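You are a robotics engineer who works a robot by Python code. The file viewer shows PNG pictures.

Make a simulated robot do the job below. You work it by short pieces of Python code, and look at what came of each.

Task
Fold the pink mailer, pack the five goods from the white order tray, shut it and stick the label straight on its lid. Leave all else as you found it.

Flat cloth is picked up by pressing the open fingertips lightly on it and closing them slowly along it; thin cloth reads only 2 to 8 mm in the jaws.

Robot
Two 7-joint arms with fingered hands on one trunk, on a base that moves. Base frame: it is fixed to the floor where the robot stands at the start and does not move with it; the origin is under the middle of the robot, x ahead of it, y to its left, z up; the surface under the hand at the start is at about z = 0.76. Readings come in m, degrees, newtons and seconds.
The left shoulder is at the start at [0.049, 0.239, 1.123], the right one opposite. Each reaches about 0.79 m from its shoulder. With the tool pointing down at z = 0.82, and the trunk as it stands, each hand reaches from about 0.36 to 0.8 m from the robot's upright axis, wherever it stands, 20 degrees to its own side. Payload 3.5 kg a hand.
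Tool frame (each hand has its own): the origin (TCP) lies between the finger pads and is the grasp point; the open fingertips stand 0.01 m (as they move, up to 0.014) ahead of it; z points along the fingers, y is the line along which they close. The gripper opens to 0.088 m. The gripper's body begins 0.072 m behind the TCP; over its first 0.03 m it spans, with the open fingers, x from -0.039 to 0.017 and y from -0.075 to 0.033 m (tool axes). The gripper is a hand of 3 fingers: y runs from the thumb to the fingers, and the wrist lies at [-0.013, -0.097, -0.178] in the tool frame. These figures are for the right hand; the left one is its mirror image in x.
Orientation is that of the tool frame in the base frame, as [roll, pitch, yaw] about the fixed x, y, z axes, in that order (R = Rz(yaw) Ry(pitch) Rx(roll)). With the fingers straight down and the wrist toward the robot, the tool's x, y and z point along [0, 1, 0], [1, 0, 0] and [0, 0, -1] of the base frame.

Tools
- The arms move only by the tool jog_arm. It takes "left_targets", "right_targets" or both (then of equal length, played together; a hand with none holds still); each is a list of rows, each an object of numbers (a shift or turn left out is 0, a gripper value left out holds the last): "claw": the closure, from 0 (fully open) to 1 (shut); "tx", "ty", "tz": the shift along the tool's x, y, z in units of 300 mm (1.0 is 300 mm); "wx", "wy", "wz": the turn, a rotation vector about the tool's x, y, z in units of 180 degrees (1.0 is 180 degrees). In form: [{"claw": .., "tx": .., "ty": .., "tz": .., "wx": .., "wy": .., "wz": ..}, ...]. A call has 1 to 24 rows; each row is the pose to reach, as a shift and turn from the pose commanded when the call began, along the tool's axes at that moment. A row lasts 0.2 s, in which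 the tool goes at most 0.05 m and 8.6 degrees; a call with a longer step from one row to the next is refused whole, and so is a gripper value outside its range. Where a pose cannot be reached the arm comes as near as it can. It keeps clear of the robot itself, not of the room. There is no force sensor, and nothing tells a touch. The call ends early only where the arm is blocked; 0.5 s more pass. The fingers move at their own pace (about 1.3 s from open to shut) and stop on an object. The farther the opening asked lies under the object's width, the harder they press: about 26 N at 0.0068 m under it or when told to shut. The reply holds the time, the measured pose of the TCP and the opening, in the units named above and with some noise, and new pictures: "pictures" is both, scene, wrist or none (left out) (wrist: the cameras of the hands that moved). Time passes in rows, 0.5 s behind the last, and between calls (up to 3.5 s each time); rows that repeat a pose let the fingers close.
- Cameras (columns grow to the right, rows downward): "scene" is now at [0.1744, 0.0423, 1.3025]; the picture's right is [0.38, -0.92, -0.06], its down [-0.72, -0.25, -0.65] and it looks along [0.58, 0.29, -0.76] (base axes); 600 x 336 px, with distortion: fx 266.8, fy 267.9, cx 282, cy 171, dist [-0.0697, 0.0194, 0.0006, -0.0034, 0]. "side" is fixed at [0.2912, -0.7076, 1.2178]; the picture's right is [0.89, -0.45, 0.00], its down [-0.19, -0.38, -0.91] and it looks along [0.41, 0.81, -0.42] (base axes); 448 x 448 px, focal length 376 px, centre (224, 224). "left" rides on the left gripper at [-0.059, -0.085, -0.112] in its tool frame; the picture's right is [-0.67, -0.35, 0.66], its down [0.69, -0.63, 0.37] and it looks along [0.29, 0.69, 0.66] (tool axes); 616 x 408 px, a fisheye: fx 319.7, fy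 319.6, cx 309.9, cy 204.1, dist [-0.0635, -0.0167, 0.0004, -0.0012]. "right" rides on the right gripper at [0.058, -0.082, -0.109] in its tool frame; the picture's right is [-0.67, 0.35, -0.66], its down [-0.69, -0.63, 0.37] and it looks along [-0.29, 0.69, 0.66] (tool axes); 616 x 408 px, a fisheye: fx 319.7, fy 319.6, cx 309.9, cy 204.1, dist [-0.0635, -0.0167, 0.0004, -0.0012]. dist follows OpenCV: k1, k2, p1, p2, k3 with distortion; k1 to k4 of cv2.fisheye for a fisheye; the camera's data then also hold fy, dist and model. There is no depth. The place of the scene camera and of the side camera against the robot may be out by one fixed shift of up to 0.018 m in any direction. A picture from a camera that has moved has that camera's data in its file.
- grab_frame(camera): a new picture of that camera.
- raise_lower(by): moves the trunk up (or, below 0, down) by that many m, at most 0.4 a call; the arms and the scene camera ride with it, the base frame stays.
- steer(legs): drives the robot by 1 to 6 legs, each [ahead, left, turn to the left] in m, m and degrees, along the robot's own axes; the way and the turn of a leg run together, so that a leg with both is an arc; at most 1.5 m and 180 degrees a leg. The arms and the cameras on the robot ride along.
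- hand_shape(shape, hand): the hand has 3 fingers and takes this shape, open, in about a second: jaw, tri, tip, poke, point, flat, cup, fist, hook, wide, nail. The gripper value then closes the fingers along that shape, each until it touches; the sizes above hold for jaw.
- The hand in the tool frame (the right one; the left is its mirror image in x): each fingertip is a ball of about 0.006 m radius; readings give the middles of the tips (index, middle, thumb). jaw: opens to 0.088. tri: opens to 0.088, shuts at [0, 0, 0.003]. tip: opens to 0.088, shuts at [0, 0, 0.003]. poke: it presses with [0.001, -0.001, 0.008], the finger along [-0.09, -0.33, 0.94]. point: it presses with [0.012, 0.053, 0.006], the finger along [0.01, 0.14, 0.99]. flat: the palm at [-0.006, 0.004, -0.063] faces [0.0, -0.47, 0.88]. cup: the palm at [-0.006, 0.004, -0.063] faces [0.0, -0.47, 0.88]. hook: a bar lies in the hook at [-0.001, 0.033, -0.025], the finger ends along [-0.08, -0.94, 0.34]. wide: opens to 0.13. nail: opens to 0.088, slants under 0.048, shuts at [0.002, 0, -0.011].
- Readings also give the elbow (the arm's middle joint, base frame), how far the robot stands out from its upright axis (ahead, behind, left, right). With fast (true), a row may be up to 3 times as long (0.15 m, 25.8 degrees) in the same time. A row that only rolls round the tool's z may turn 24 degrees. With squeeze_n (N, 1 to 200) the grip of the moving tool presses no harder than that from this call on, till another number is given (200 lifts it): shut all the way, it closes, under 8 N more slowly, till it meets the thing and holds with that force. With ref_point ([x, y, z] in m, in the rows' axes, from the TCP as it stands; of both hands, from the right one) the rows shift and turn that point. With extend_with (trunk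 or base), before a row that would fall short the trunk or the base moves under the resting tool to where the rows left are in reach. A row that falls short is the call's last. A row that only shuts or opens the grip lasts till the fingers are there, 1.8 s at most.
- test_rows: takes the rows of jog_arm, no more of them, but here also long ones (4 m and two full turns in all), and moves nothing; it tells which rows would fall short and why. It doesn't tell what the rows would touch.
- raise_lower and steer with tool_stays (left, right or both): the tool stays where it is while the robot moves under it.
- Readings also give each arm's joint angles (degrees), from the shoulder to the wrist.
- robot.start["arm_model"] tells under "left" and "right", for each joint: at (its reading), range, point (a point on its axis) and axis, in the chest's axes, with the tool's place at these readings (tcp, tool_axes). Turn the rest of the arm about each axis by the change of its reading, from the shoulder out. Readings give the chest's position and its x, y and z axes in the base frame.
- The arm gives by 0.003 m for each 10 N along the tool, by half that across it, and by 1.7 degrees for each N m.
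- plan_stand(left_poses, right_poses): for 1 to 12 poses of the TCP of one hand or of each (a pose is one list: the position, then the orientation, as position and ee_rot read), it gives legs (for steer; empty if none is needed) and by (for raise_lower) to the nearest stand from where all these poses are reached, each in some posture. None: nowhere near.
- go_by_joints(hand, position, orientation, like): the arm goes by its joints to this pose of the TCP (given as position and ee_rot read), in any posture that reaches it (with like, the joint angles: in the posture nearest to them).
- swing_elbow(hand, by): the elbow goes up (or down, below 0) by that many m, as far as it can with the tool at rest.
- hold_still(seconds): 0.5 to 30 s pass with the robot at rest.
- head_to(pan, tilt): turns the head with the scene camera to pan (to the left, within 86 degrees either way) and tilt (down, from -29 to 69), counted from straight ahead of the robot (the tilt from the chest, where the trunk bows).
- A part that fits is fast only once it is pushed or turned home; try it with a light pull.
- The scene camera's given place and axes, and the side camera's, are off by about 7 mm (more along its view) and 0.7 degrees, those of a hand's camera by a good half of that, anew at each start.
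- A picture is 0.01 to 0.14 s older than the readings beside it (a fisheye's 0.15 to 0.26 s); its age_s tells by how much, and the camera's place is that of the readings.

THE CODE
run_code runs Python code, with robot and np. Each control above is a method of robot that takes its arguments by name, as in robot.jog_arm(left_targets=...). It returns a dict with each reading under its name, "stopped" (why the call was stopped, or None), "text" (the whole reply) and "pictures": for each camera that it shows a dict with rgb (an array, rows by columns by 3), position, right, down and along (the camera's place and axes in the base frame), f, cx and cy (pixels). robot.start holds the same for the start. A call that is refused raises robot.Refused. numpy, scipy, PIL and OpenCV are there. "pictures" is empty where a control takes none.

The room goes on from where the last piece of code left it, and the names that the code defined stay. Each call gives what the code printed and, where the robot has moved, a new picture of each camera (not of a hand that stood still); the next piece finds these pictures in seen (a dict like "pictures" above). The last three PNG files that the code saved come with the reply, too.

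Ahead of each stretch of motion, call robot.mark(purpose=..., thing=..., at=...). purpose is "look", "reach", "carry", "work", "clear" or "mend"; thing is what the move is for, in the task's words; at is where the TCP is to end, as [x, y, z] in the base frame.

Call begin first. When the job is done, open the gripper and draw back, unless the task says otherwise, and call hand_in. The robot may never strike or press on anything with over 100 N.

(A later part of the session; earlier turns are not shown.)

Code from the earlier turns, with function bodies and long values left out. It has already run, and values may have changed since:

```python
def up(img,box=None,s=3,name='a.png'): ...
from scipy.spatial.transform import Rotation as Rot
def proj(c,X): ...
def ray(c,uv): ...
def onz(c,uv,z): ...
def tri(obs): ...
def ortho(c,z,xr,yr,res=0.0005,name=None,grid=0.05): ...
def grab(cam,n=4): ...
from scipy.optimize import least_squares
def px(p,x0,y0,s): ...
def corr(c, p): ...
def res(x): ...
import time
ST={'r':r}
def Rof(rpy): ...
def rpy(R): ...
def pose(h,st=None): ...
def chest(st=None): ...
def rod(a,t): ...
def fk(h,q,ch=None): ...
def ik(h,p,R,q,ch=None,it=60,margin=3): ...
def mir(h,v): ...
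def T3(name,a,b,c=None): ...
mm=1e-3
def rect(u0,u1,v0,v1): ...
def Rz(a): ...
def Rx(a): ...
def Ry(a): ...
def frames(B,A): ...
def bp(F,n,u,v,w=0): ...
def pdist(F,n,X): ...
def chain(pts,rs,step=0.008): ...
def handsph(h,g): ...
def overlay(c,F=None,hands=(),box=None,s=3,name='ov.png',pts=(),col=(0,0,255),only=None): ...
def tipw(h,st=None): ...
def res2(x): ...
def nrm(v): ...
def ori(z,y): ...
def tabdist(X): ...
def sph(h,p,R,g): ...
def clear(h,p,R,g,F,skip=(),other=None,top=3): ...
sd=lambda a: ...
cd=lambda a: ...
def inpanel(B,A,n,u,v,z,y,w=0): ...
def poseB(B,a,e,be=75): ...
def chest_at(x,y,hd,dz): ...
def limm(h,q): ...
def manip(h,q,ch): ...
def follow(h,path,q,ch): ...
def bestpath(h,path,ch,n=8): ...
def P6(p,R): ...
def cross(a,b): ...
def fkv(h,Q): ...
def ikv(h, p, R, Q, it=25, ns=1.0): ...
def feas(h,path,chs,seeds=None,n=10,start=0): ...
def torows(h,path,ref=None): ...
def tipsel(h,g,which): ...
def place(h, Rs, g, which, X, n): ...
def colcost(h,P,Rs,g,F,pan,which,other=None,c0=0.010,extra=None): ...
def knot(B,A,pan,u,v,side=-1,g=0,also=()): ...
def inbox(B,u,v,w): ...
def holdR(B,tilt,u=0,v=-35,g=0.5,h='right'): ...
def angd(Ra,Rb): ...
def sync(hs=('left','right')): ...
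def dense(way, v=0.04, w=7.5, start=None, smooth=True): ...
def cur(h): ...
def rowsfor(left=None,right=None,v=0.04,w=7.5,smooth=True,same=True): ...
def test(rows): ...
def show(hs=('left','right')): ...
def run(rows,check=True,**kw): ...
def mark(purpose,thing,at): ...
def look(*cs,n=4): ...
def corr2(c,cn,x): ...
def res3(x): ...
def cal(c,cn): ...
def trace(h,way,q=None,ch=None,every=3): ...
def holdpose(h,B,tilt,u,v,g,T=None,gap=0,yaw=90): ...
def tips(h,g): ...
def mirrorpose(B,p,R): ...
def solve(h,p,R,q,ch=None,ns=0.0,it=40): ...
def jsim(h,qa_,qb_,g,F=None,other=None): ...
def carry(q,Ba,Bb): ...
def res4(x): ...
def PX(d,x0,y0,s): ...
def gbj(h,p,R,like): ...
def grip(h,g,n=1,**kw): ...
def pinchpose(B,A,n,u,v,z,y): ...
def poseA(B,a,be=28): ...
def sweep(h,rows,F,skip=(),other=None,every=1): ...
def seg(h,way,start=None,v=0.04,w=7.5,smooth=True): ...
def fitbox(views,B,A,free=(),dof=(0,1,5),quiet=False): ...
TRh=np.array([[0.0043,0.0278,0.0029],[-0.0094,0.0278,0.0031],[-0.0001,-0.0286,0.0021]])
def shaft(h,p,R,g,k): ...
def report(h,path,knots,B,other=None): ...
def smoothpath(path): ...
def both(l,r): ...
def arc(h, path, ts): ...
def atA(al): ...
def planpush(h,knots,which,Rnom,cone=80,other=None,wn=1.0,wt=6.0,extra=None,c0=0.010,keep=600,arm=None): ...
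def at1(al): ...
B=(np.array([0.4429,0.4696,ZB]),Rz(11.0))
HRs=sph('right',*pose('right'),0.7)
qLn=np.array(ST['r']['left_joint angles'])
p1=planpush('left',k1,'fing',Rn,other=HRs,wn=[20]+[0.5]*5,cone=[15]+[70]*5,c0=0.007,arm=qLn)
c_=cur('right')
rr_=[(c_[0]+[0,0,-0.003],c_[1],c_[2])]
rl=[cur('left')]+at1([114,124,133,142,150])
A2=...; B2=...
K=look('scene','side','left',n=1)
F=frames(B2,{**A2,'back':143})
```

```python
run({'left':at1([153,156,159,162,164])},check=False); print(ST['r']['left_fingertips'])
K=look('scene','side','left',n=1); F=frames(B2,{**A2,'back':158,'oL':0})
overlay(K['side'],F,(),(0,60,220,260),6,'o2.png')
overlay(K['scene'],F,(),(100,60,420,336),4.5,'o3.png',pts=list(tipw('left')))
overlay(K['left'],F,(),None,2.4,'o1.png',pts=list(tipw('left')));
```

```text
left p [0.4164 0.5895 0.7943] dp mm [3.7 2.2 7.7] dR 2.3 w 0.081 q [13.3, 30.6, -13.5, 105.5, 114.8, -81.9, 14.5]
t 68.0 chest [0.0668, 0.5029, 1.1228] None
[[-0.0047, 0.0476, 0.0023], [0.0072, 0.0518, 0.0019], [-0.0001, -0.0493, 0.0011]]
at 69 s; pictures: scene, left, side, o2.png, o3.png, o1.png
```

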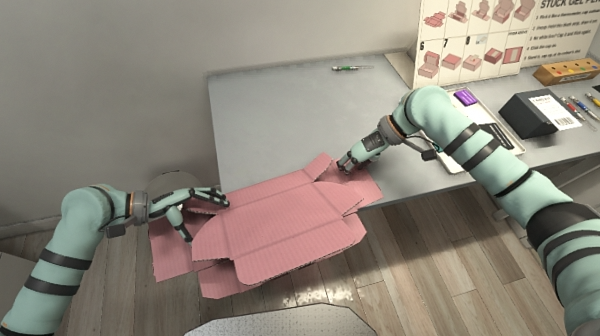

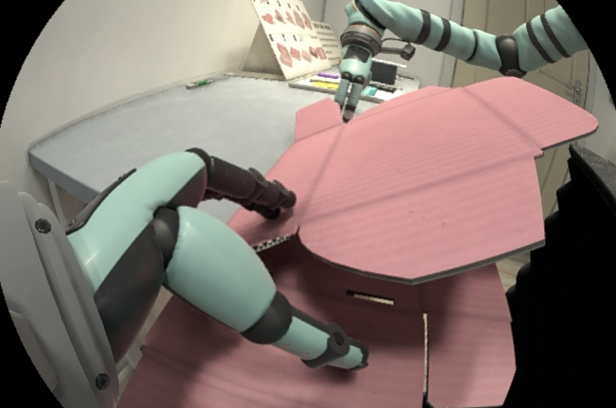

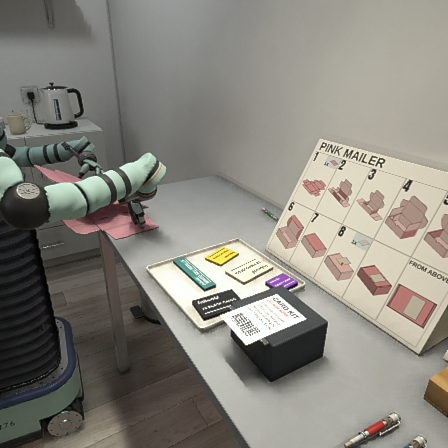

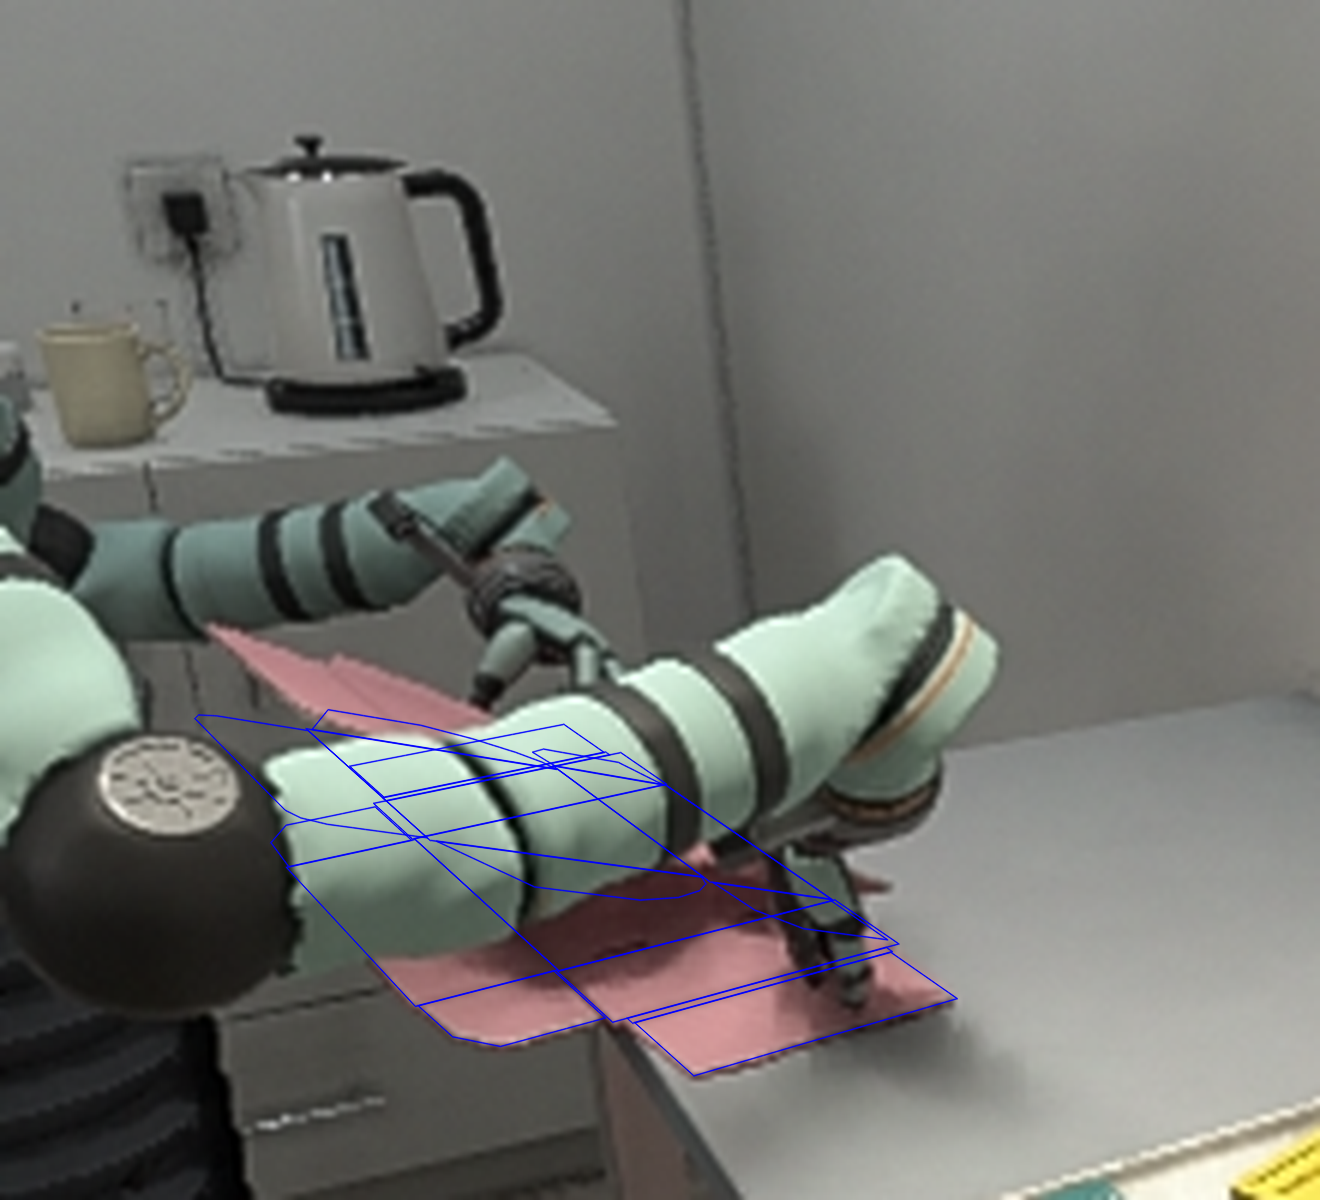

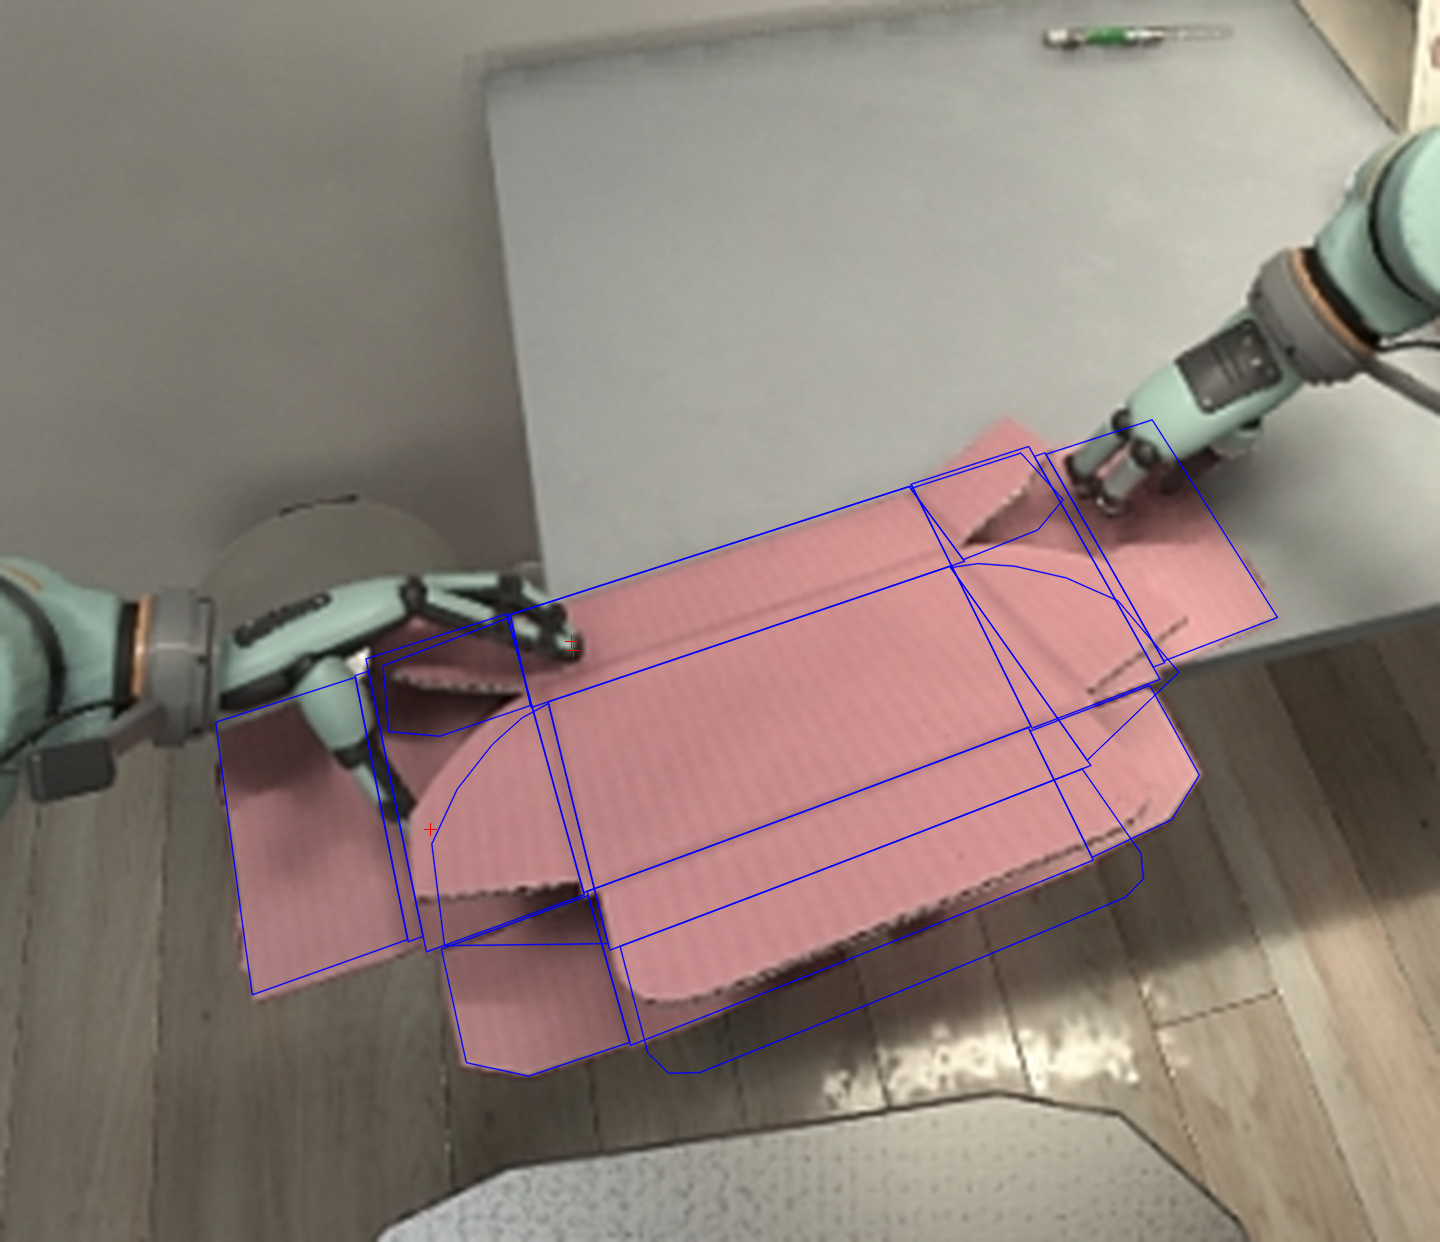

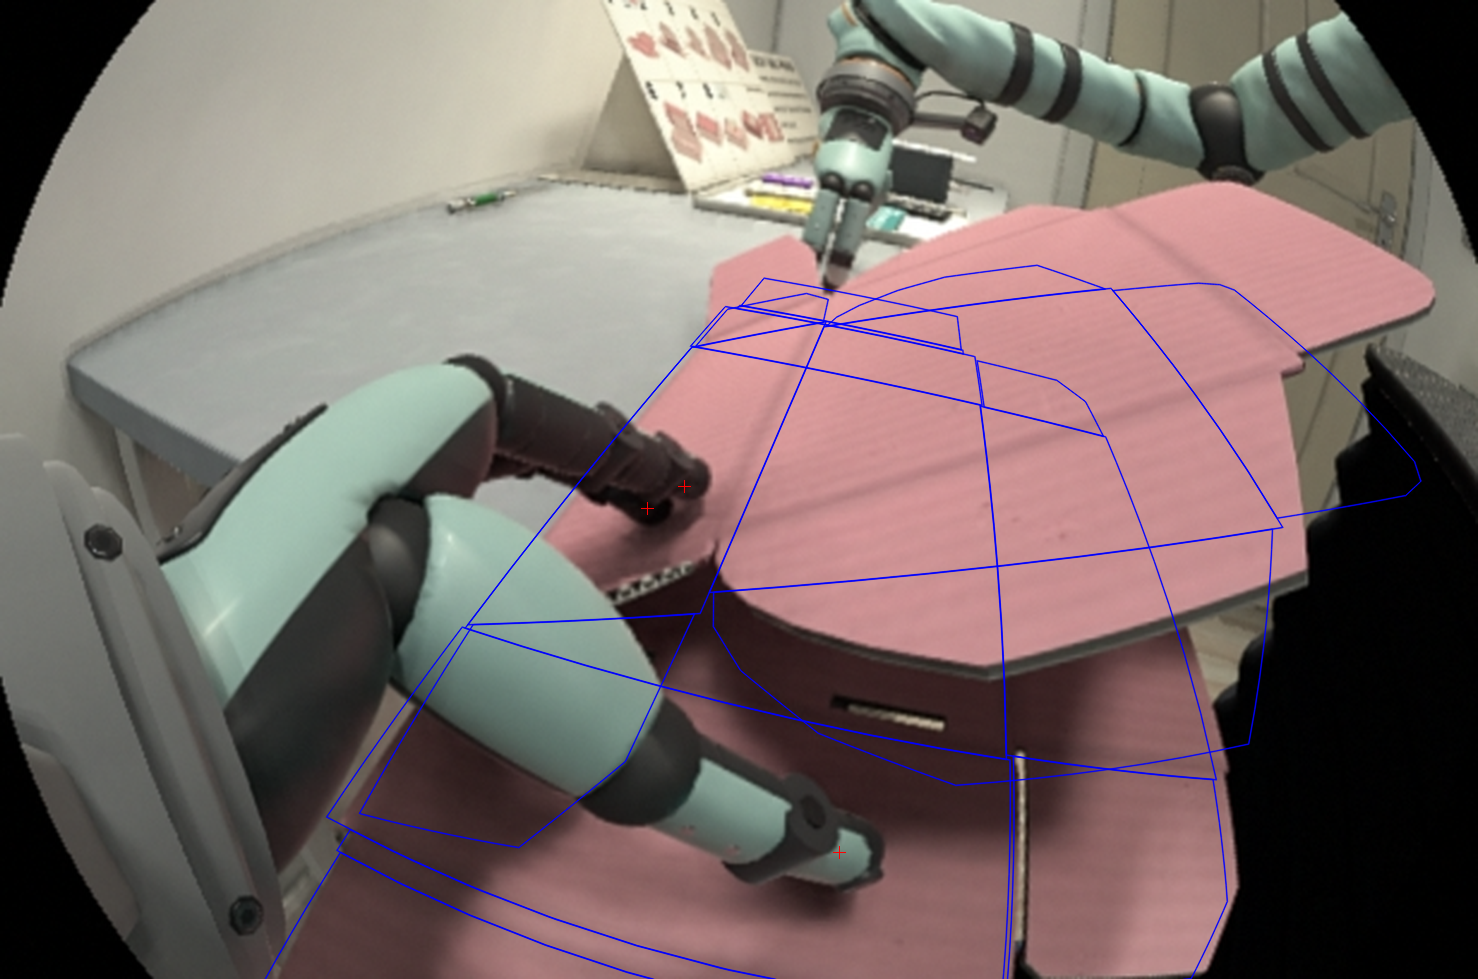

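```python
back_=at1([150,138,126,114,106])
angs3=np.array([106,92,78,64,52])
k3=[knot(B,{'back':a,'lid':0,'ebL':-8},'back',143,82,g=0,also=('dL','lid','ebL')) for a in angs3]
p3=planpush('left',k3,'fing',p1[0][1],other=HRs,wn=[20]+[0.5]*4,cone=[12]+[60]*4,c0=0.007,arm=qLn); report('left',p3,k3,B,HRs)
rl=back_+arc('left',p3,np.interp([96,86,76,66,57],angs3[::-1],np.arange(5)[::-1]))
mark('clear','pink mailer back wall',rl[-1][0])
run({'left':rl})
K=look('scene','side','left',n=2); F=frames(B,{'back':65,'lid':-2})
overlay(K['side'],F,(),(0,60,220,260),6,'o2.png')
overlay(K['scene'],F,(),(100,30,420,310),4.5,'o3.png',pts=list(tipw('left')))
overlay(K['left'],F,(),None,2.4,'o1.png',pts=list(tipw('left')));
```

```text
plan cost 0.8
[ 20. 111.  69.] z [-0.52 -0.79 -0.32] y [ 0.82 -0.56  0.06] g0.00 (7.5, 'dL') [(11.4, 'ebL', 'palm'), (14.4, 'dL', 'palm')]
[ 39. 112.  70.] z [-0.54 -0.79 -0.29] y [ 0.81 -0.58  0.08] g0.00 (6.2, 'dL') [(11.4, 'dL', 'palm'), (13.1, 'ebL', 'palm')]
[ 59. 114.  65.] z [-0.57 -0.78 -0.26] y [ 0.79 -0.61  0.09] g0.00 (5.3, 'dL') [(9.8, 'dL', 'palm'), (15.5, 'ebL', 'palm')]
[ 76. 115.  57.] z [-0.6  -0.77 -0.22] y [ 0.77 -0.63  0.09] g0.00 (4.2, 'dL') [(7.7, 'dL', 'palm'), (17.7, 'ebL', 'palm')]
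[ 89. 116.  46.] z [-0.64 -0.75 -0.17] y [ 0.75 -0.65  0.09] g0.00 (3.7, 'dL') [(7.7, 'dL', 'palm'), (20.9, 'ebL', 'palm')]
left p [0.5032 0.5979 0.8118] dp mm [-0.7 -1.1 -0.1] dR 0.1 w 0.081 q [21.9, 24.4, -7.7, 81.6, 132.7, -82.3, 15.3]
t 72.2 chest [0.0679, 0.5023, 1.1224] None
at 73 s; pictures: scene, left, side, o2.png, o3.png, o1.png
```

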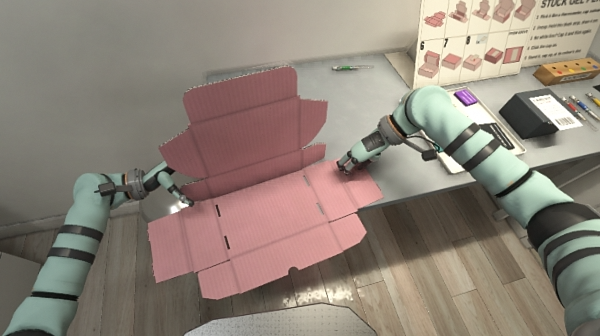

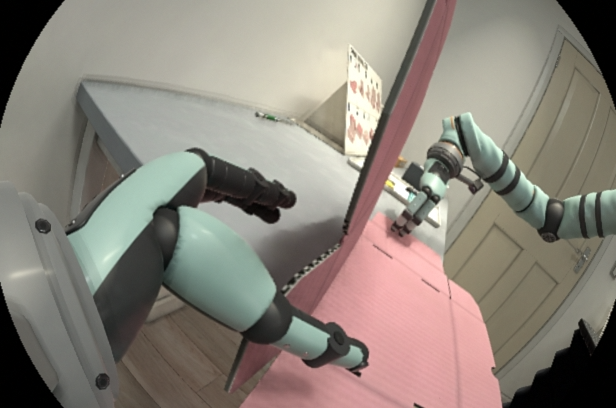

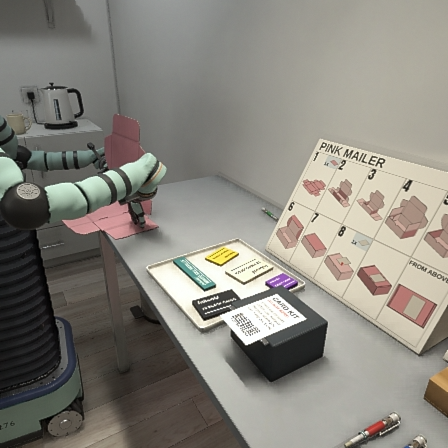

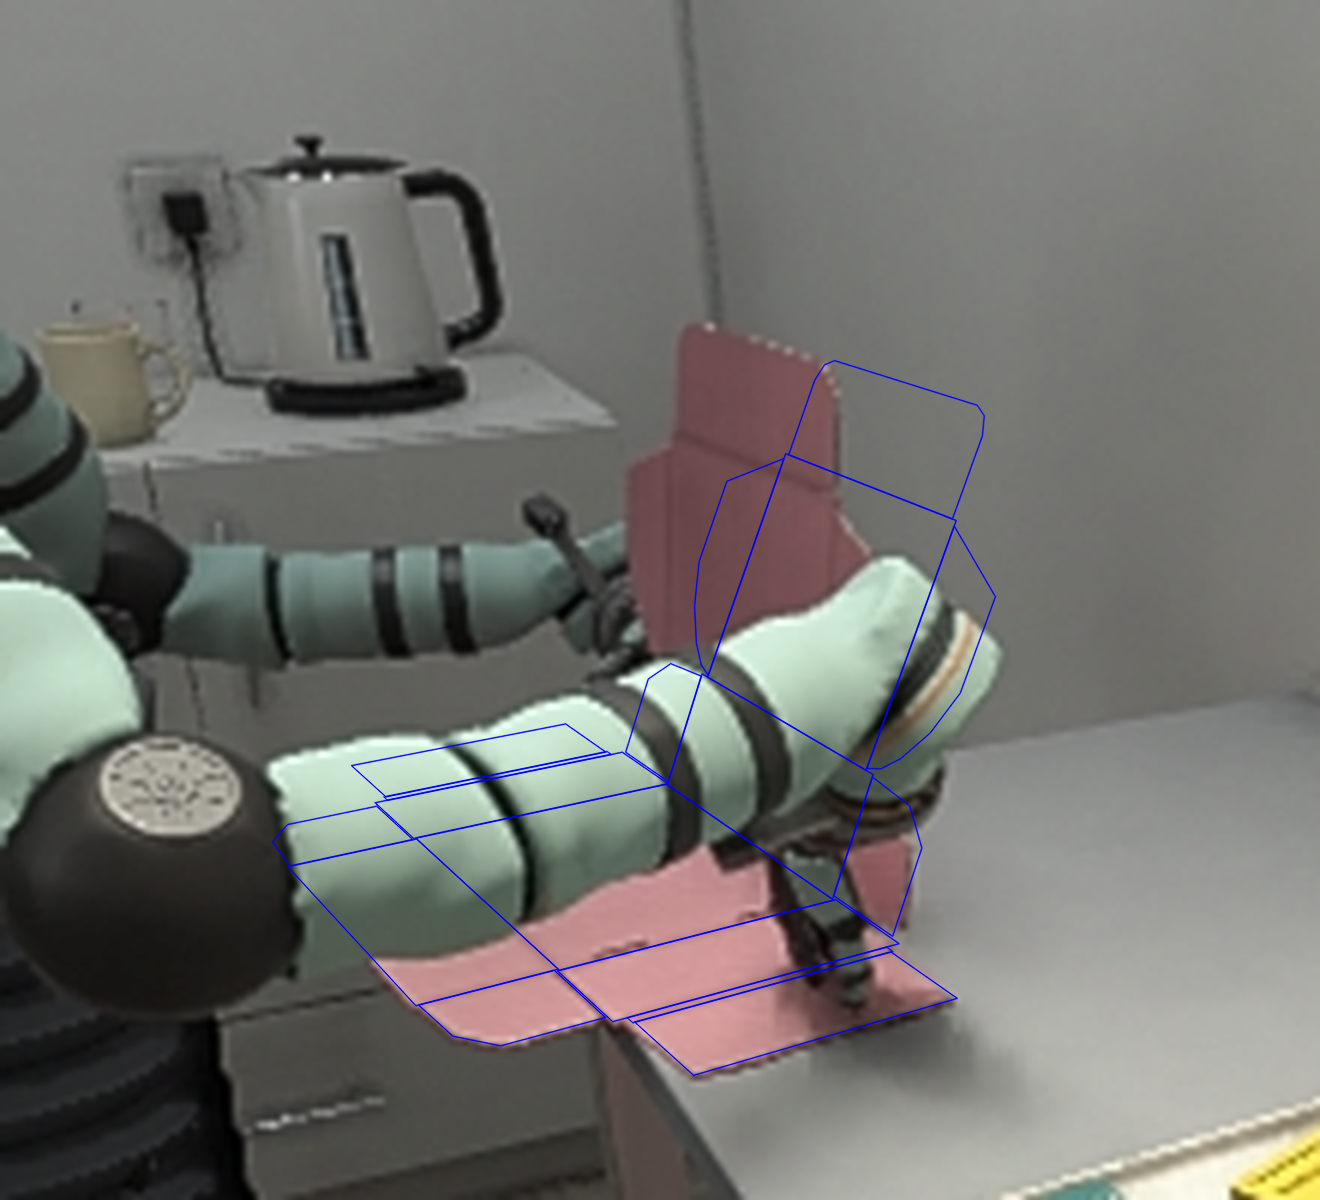

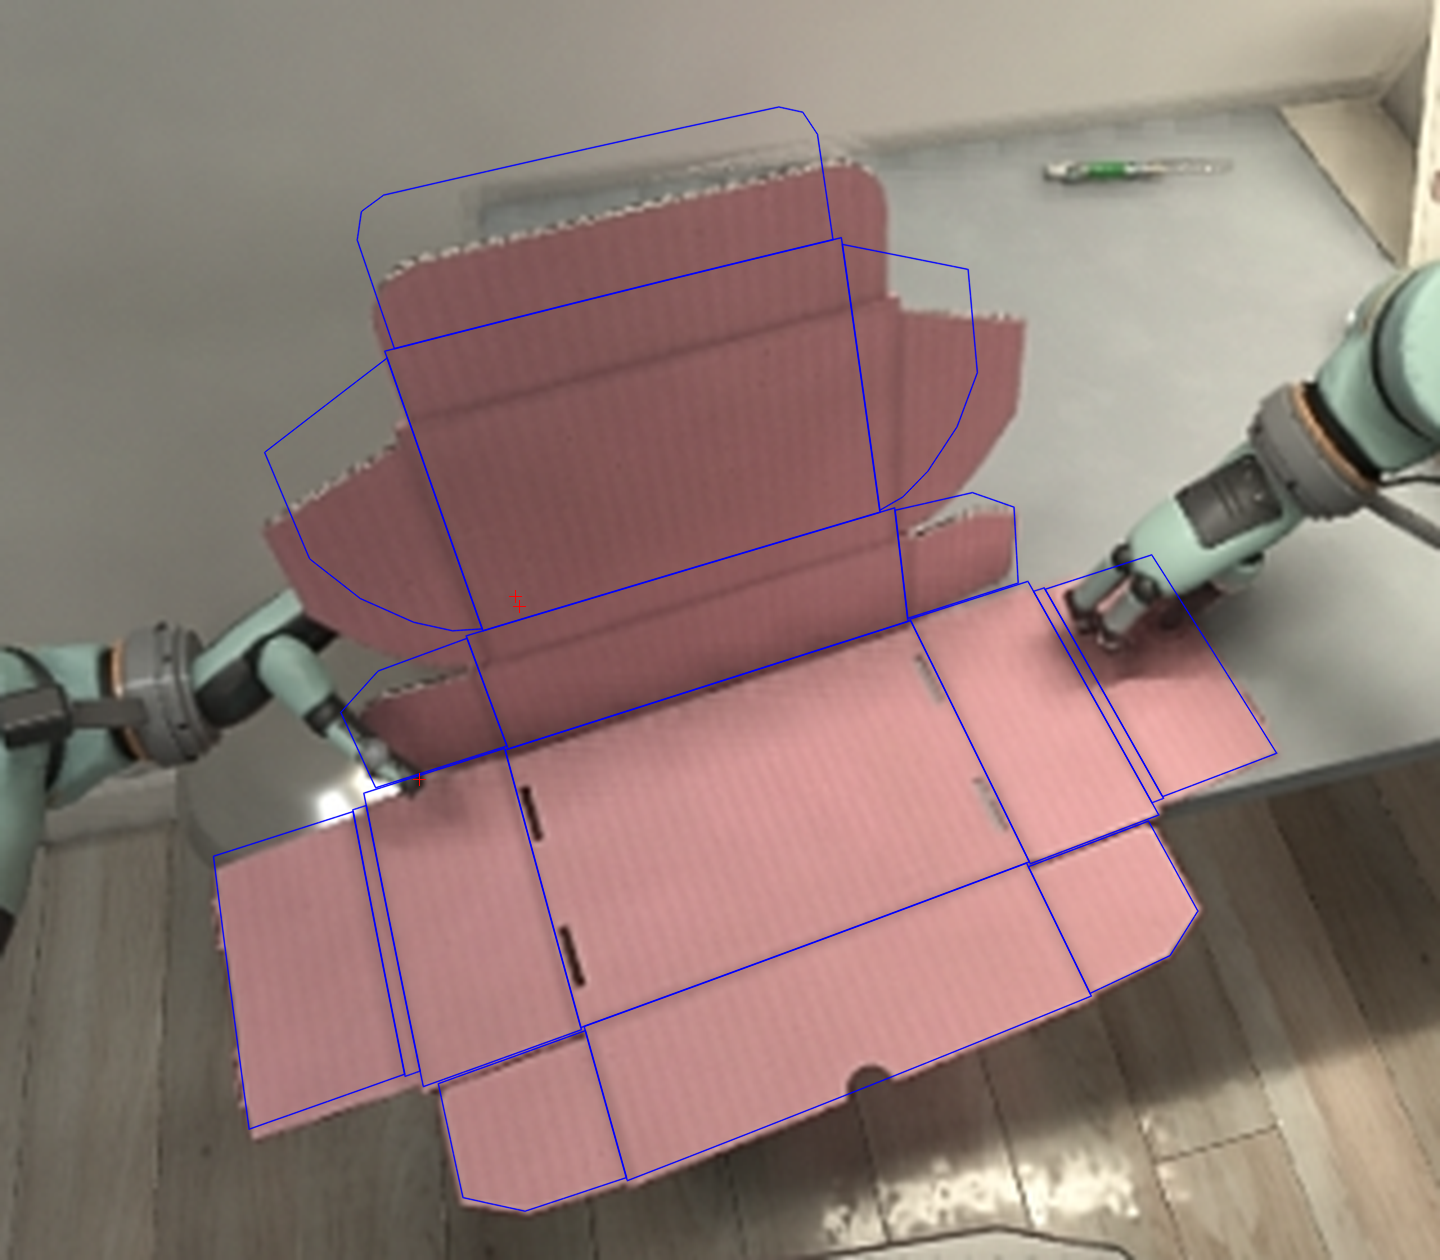

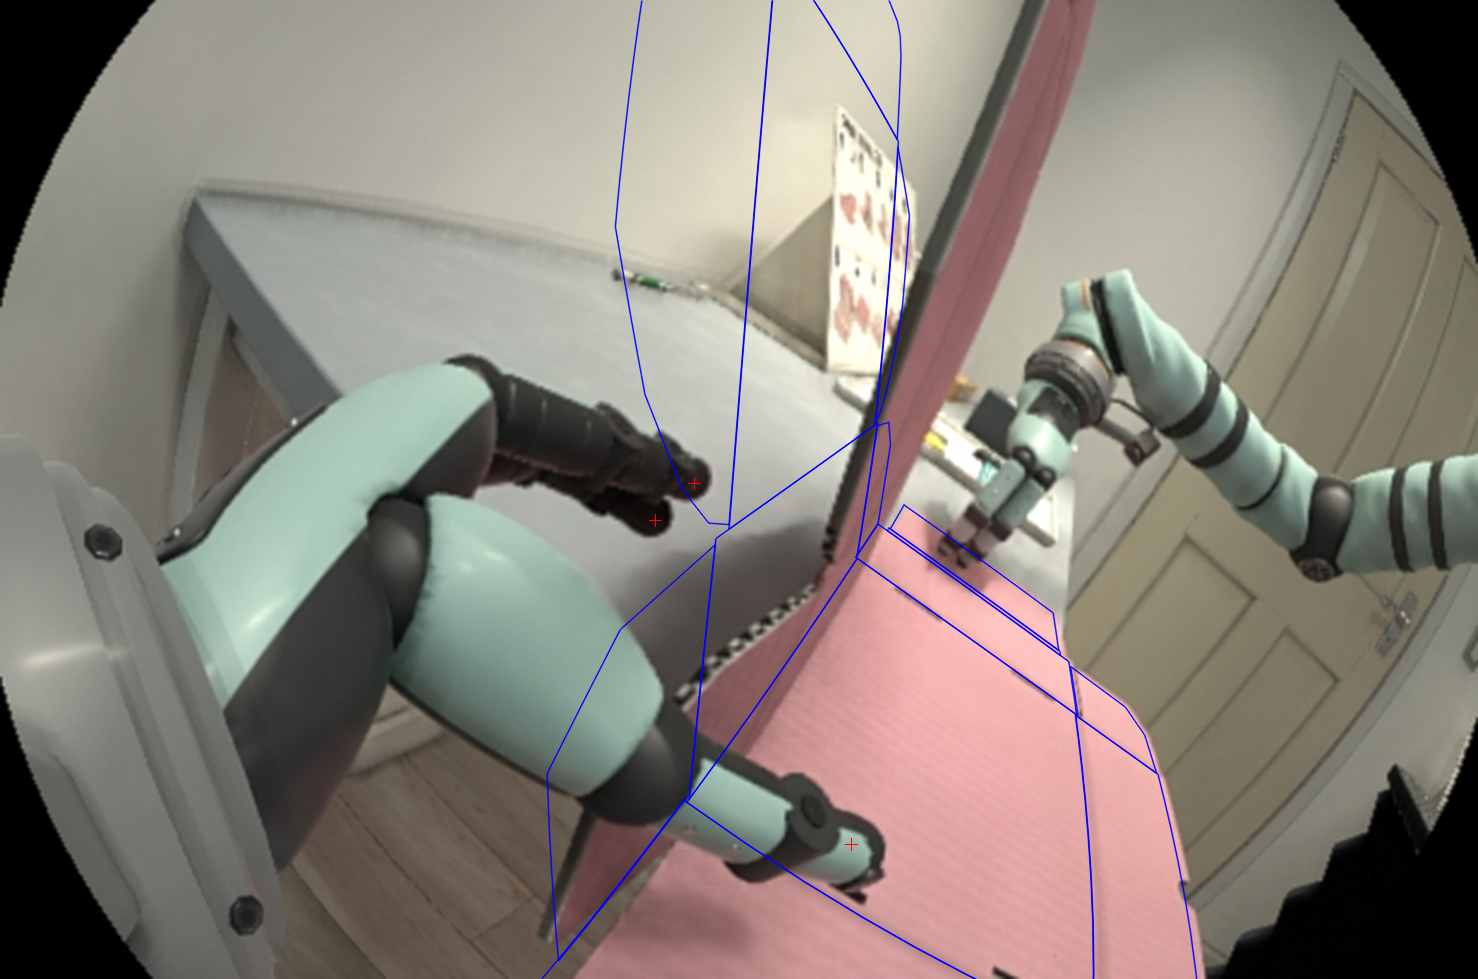

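```python
B,A=fitbox([(K['scene'],PX(dict(BBL=(508,750),BBR=(910,620),BFL=(584,1029),BFR=(1031,864),IFR=(1277,752),EFR=(1198,910),EFL=(463,1198),FTL=(628,1181),FTR=(1092,995),HR=(900,534),HL=(490,665),LR=(897,297),LL=(397,425),DFR=(1025,320),DFL=(263,526),IFL=(253,1138),IBL=(215,868),EBR=(1017,517),EBbR=(1008,575)),100,30,4.5)),
 (K['side'],PX(dict(IFR=(697,1077),IBR=(955,1000),EFR=(503,1045),DFL=(627,470),LL=(673,435),LR=(837,492),EBbR=(905,925)),0,60,6)),
 (K['left'],PX(dict(EBbL=(548,938)),0,0,2.4))],B,{'back':82,'lid':0,'ebL':-5,'ebR':-10},free=('back','lid','oL','ebL','ebR'))
```

```text
box [0.4425 0.4692 0.7613] rpy [ 0.   0.  11.2] {'back': 83.7, 'lid': -2.9, 'ebL': -4.1, 'ebR': -7.3, 'oL': -1.8} res [0.6 0.2 0.3 0.5 0.1 0.4 0.4 0.5 0.3 0.7 0.5 0.7 1.8 0.2 0.6 1.  1.4 1.2
 0.8 0.4 0.6 0.3 1.5 0.9 1.8 1.6 6.2]
at 73 s; pictures: none, as the robot has not moved
```

```python
cs=K['scene']; csd=K['side']
for z in(0.84,0.88,0.92):
    print(z,np.round(onz(cs,[px(p,100,60,4.5) for p in((378,1240),(508,1168),(995,1092),(1120,1112),(1243,1235))],z)[:,:2],3).tolist())
    print('  ',np.round(onz(csd,[px(p,0,60,6) for p in((75,657),(150,690),(152,770),(135,805),(30,860))],z)[:,:2],3).tolist())
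print(ST['r']['stands out'],ST['r']['robot x, y, heading'])
```

```text
0.84 [[0.226, 0.627], [0.241, 0.584], [0.236, 0.415], [0.222, 0.373], [0.177, 0.343]]
   [[0.199, 0.727], [0.236, 0.642], [0.234, 0.499], [0.226, 0.449], [0.183, 0.392]]
0.88 [[0.224, 0.615], [0.238, 0.575], [0.233, 0.422], [0.22, 0.384], [0.18, 0.356]]
   [[0.208, 0.576], [0.241, 0.5], [0.239, 0.372], [0.232, 0.327], [0.193, 0.276]]
0.92 [[0.222, 0.603], [0.235, 0.567], [0.23, 0.428], [0.219, 0.394], [0.182, 0.369]]
   [[0.217, 0.425], [0.246, 0.358], [0.244, 0.245], [0.238, 0.205], [0.204, 0.16]]
[0.538, 0.23, 0.418, 0.522] [0.0477, 0.4995, -1.8]
at 73 s; pictures: none, as the robot has not moved
```

```python
from scipy.sparse import lil_matrix
COL={'x':0.0477-0.10,'y':0.4995-0.04,'hd':5.0}
def coldist(X):
    L=(X-np.array([COL['x'],COL['y'],0]))@Rz(COL['hd']); d=np.stack([np.abs(L[:,0])-0.16,np.abs(L[:,1])-0.125,L[:,2]-0.825],1)
    return np.linalg.norm(np.maximum(d,0),axis=1)+np.minimum(d.max(1),0)-0.042
_HS={}
def hs_(h,g):
    if h not in _HS: 
        # fixed sphere count: interpolate between open and shut
        a,la=handsph(h,0.0); b,lb=handsph(h,1.0); 
        if len(a)!=len(b):
            out=[]
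            for l in dict.fromkeys(la):
                A_=a[la==l]; B_=b[lb==l]; out.append(np.stack([np.interp(np.linspace(0,1,len(A_)),np.linspace(0,1,len(B_)),B_[:,j]) for j in range(4)],1))
            b=np.concatenate(out)
        _HS[h]=(a,b,la)
    a,b,la=_HS[h]; return a+(b-a)*g,la
TI={'thb':[2],'fing':[0,1],'all':[0,1,2],'idx':[0],'mid':[1]}; TLAB=['idx','mid','thb']
def K_(B,A,cons,R0,g,gw=0.3,also=(),rw=1.0,c0=0.008):
    return dict(F=frames(B,A),cons=cons,R0=R0,g=g,gw=gw,also=tuple(also),rw=rw,A=A,c0=c0)
def C_(which,pan,ur,vr,side=-1,gap=0.0):
    return dict(w=which,pan=pan,ur=np.array(np.broadcast_to(ur,2),float)*mm,vr=np.sort(np.array(np.broadcast_to(vr,2),float))*mm,side=side,gap=gap)
def kres(h,k,p,R,g,other,extra):
    F=k['F']; T=tips(h,g)@R.T+p; r=[]; S,lab=hs_(h,g); X=S[:,:3]@R.T+p; rr=S[:,3]
    big=np.where(rr>0.015,1.6*k['c0'],k['c0']); touch={}
    for c in k['cons']:
        t,Q=F[c['pan']]; L=(T[TI[c['w']]]-t)@Q; hgt=L[:,2]*c['side']; sm=-0.0007*np.log(np.exp(-hgt/0.0007+hgt.min()/0.0007).sum())+hgt.min()
        r.append((sm-0.0072-c['gap'])/0.0004); m=L.mean(0)
        for j,rg in((0,c['ur']),(1,c['vr'])): r+= [(m[j]-np.clip(m[j],rg.min(),rg.max()))/0.001,(m[j]-rg.mean())/0.03]
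        for n in(c['pan'],)+k['also']: touch.setdefault(n,[]).extend(TI[c['w']])
    for n in list(F)+['table']:
        if n=='table': d=tabdist(X)-rr
        else:
            t,Q=F[n]; z=np.abs((X-t)@Q[:,2]); sel=z<rr+0.015; d=np.full(len(X),0.05)
            if sel.any(): d[sel]=pdist(F,n,X[sel])-rr[sel]
        need=big
        if n in touch:
            dt=np.linalg.norm(X[:,None]-T[touch[n]][None],axis=2).min(1); need=np.minimum(big,0.2*dt-0.001)
        v=np.maximum(need-d,0); r.append(np.sqrt((v**2).sum()+1e-12)/0.003)
    if other is not None:
        D=(np.linalg.norm(X[:,None]-other[0][None],axis=2)-rr[:,None]-other[1][None]).min(1); r.append(np.linalg.norm(np.maximum(0.022-D,0))/0.006)
    for ex in extra: r.append(np.linalg.norm(np.maximum(0.02-(ex(X)-rr),0))/0.005)
    r.append((g-k['g'])*k['gw']*10); r+=list(Rot.from_matrix(R@k['R0'].T).as_rotvec()*k['rw']); r.append((min(g,0)+max(g-1,0))*200)
    return r
def optpath(h,knots,other=None,extra=(coldist,),ws=3.0,wp=1.0,nfev=40,init=None):
    n=len(knots); x0=[]
    for i,k in enumerate(knots):
        if init is not None: p,R,g=init[i]; x0+=[*p*10,*Rot.from_matrix(R@k['R0'].T).as_rotvec(),g]; continue
        ps=[]
        for c in k['cons']:
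            X=bp(k['F'],c['pan'],c['ur'].mean()/mm,c['vr'].mean()/mm,c['side']*(7.2+c['gap']/mm)); ps.append(X-k['R0']@tips(h,k['g'])[TI[c['w']]].mean(0))
        x0+=[*np.mean(ps,0)*10,0,0,0,k['g']]
    def un(x): x=x.reshape(n,7); return [(x[i,:3]/10,Rot.from_rotvec(x[i,3:6]).as_matrix()@knots[i]['R0'],x[i,6]) for i in range(n)]
    cache={}
    def f(x,sz=False):
        P_=un(x); blocks=[]
        for i in range(n):
            key=(i,x[7*i:7*i+7].tobytes())
            if key not in cache:
                if len(cache)>5000: cache.clear()
                cache[key]=kres(h,knots[i],*P_[i],other,extra)
            blocks.append(cache[key])
        sm=[]
        for i in range(n-1): sm.append([*Rot.from_matrix(P_[i+1][1]@P_[i][1].T).as_rotvec()*ws,*(P_[i+1][0]-P_[i][0])*20*wp,(P_[i+1][2]-P_[i][2])*2])
        if sz: return [len(b) for b in blocks]
        return np.concatenate(blocks+sm)
    x0=np.array(x0); sz=f(x0,True); J=lil_matrix((sum(sz)+7*(n-1),7*n),dtype=int); o=0
    for i,s_ in enumerate(sz): J[o:o+s_,7*i:7*i+7]=1; o+=s_
    for i in range(n-1): J[o:o+7,7*i:7*i+14]=1; o+=7
    from scipy.optimize._numdiff import approx_derivative
    Jc=J.tocsr()
    s=least_squares(f,x0,jac=lambda x:approx_derivative(f,x,method='2-point',abs_step=1e-5,sparsity=Jc).toarray(),max_nfev=nfev)
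    print('opt cost %.1f'%s.cost); return [(p,R,float(np.clip(g,0,1))) for p,R,g in un(s.x)]
def rep2(h,path,knots,B,other=None):
    for (p,R,g),k in zip(path,knots):
        pans=tuple(c['pan'] for c in k['cons'])+k['also']; T=tips(h,g)@R.T+p
        ct=[np.round((T[TI[c['w']]].mean(0)-k['F'][c['pan']][0])@k['F'][c['pan']][1]*1000).astype(int).tolist() for c in k['cons']]
        print(np.round((p-B[0])@B[1]*1000).astype(int),'z',np.round(R[:,2]@B[1],2),'y',np.round(R[:,1]@B[1],2),'g%.2f'%g,ct,shaft(h,p,R,g,dict(F=k['F'],pan=pans)),clear(h,p,R,g,k['F'],skip=pans,other=other,top=2))
def O(z,y): return B[1]@ori(z,y)
qh3=holdpose('right',B,8,33,-30,0.5,TRh,-0.004); HRs=sph('right',*qh3)
print([clear('right',*qh3,frames(B,{'back':84,'lid':-3,'front':a}),skip=('base','table'),top=2) for a in(90,148)])
Ab={'back':84,'lid':-3,'ebL':-4,'ebR':-7}
aF=np.array([0,20,40,62,84,106,128,148])
t0=time.time()
kF=[K_(B,{**Ab,'front':a},[C_('thb','front',(-131,-127),(40,60))],O((0.75,-0.35,-0.25-a/200),(0.4,0,1)),0.55,also=('efL',)) for a in aF]
pF=optpath('left',kF,HRs); rep2('left',pF,kF,B,HRs); print(time.time()-t0)
Af={**Ab,'front':84}
aE=np.array([0,25,50,75,100,125,148])
kE=[K_(B,{**Af,'efL':a},[C_('fing','efL',(-112,-104),(152,160))]+([C_('thb','front',(-115,-100),(45,95))] if a>=120 else []),O((0.15,-0.2,-1),(1,0,0)),0.3 if a<120 else 0.6) for a in aE]
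pE=optpath('left',kE,HRs); rep2('left',pE,kE,B,HRs)
kG=[K_(B,{**Af,'efL':84,'ebL':a},[C_('thb','ebL',(98,112),(152,162))]+([C_('fing','back',(100,130),(50,92))] if a>=120 else []),O((-0.1,-0.9,-0.4),(1,0,0)),0.3 if a<120 else 0.6) for a in aE]
pG=optpath('left',kG,HRs); rep2('left',pG,kG,B,HRs); print(time.time()-t0)
```

```text
[[(18.7, 'lid', 'flg'), (20.3, 'dR', 'flg')], [(18.7, 'lid', 'flg'), (20.3, 'dR', 'flg')]]
opt cost 3.6
[-138   53   15] z [ 0.56 -0.8   0.23] y [-0.26  0.1   0.96] g0.63 [[-131, 49, -7]] (2.0, 'front') [(21.6, 'efL', 'palm'), (23.4, 'front', 'palm')]
[-131   51   35] z [ 0.56 -0.83  0.07] y [-0.16 -0.02  0.99] g0.61 [[-127, 50, -7]] (2.6, 'front') [(18.7, 'efL', 'palm'), (21.8, 'front', 'palm')]
[-120   48   54] z [ 0.55 -0.82 -0.15] y [-0.01 -0.19  0.98] g0.60 [[-127, 51, -7]] (2.4, 'front') [(22.4, 'efL', 'palm'), (26.8, 'front', 'palm')]
[-99  44  69] z [ 0.52 -0.74 -0.43] y [ 0.24 -0.35  0.9 ] g0.56 [[-127, 51, -7]] (2.7, 'front') [(34.4, 'efL', 'flg'), (35.3, 'efL', 'palm')]
[-74  42  76] z [ 0.56 -0.58 -0.59] y [ 0.46 -0.38  0.8 ] g0.55 [[-127, 51, -7]] (6.7, 'front') [(48.4, 'base', 'thb'), (50.4, 'front', 'palm')]
[-50  43  75] z [ 0.6  -0.46 -0.66] y [ 0.58 -0.32  0.75] g0.56 [[-127, 50, -7]] (11.1, 'front') [(47.7, 'base', 'thb'), (53.9, 'other:palm', 'idx')]
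[-29  44  68] z [ 0.61 -0.39 -0.69] y [ 0.64 -0.27  0.72] g0.56 [[-127, 50, -7]] (13.8, 'front') [(35.9, 'other:idx', 'idx'), (40.7, 'base', 'thb')]
[-14  45  55] z [ 0.62 -0.37 -0.69] y [ 0.66 -0.24  0.71] g0.56 [[-127, 50, -7]] (14.3, 'front') [(25.7, 'other:idx', 'idx'), (28.3, 'base', 'thb')]
7.8505847454071045
opt cost 1.7
[-119  144   29] z [ 0.35  0.   -0.94] y [0.87 0.36 0.33] g0.27 [[-112, 160, -9]] (1.2, 'efL') [(33.3, 'oL', 'mid'), (34.1, 'oL', 'idx')]
[-101  145   28] z [ 0.33 -0.06 -0.94] y [0.92 0.24 0.3 ] g0.29 [[-108, 155, -11]] (4.1, 'efL') [(29.0, 'oL', 'mid'), (31.3, 'oL', 'idx')]
[-84 140  30] z [ 0.32 -0.14 -0.94] y [0.94 0.17 0.3 ] g0.30 [[-108, 154, -13]] (4.0, 'efL') [(29.9, 'oL', 'mid'), (31.6, 'front', 'idx')]
[-71 127  32] z [ 0.33 -0.25 -0.91] y [0.94 0.14 0.3 ] g0.31 [[-108, 154, -14]] (4.5, 'efL') [(26.1, 'front', 'thb'), (30.2, 'oL', 'thb')]
[-62 106  34] z [ 0.36 -0.35 -0.86] y [0.93 0.17 0.32] g0.35 [[-109, 154, -13]] (4.5, 'efL') [(11.7, 'front', 'thb'), (23.2, 'base', 'thb')]
[-59  85  38] z [ 0.44 -0.44 -0.78] y [0.9  0.27 0.35] g0.53 [[-112, 152, -12], [-100, 76, -7]] (3.0, 'front') [(21.7, 'base', 'thb'), (22.2, 'front', 'palm')]
[-64  71  39] z [ 0.38 -0.48 -0.79] y [0.93 0.19 0.33] g0.67 [[-112, 153, -10], [-104, 66, -7]] (3.1, 'efL') [(17.4, 'front', 'palm'), (18.5, 'efL', 'palm')]
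opt cost 0.8
[119 151  32] z [-0.17 -0.91 -0.37] y [ 0.98 -0.17 -0.02] g0.32 [[105, 156, -7]] (3.6, 'ebL') [(26.4, 'oL', 'thb'), (35.8, 'sL', 'thb')]
[ 99 148  34] z [-0.17 -0.91 -0.37] y [ 0.98 -0.17 -0.02] g0.30 [[105, 154, -7]] (9.4, 'ebL') [(27.1, 'oL', 'thb'), (33.9, 'sL', 'thb')]
[ 82 138  36] z [-0.17 -0.92 -0.36] y [ 0.99 -0.17 -0.02] g0.30 [[105, 154, -7]] (12.9, 'ebL') [(28.9, 'oL', 'thb'), (33.8, 'iL', 'flg')]
[ 69 122  37] z [-0.16 -0.92 -0.35] y [ 0.99 -0.17 -0.01] g0.31 [[105, 155, -7]] (13.7, 'ebL') [(20.9, 'back', 'idx'), (24.4, 'back', 'mid')]
[ 63 103  38] z [-0.16 -0.93 -0.33] y [ 0.99 -0.17 -0.  ] g0.36 [[105, 155, -7]] (12.0, 'ebL') [(11.4, 'back', 'idx'), (14.2, 'back', 'mid')]
[60 84 40] z [-0.17 -0.94 -0.31] y [ 0.98 -0.18  0.01] g0.55 [[108, 155, -7], [111, 78, -9]] (4.7, 'back') [(10.6, 'dL', 'palm'), (11.1, 'dL', 'idx')]
[66 72 39] z [-0.13 -0.95 -0.28] y [ 0.99 -0.15  0.03] g0.69 [[107, 155, -7], [110, 67, -9]] (5.5, 'ebL') [(8.0, 'dL', 'palm'), (12.8, 'lid', 'idx')]
17.855427265167236
at 73 s; pictures: none, as the robot has not moved
```

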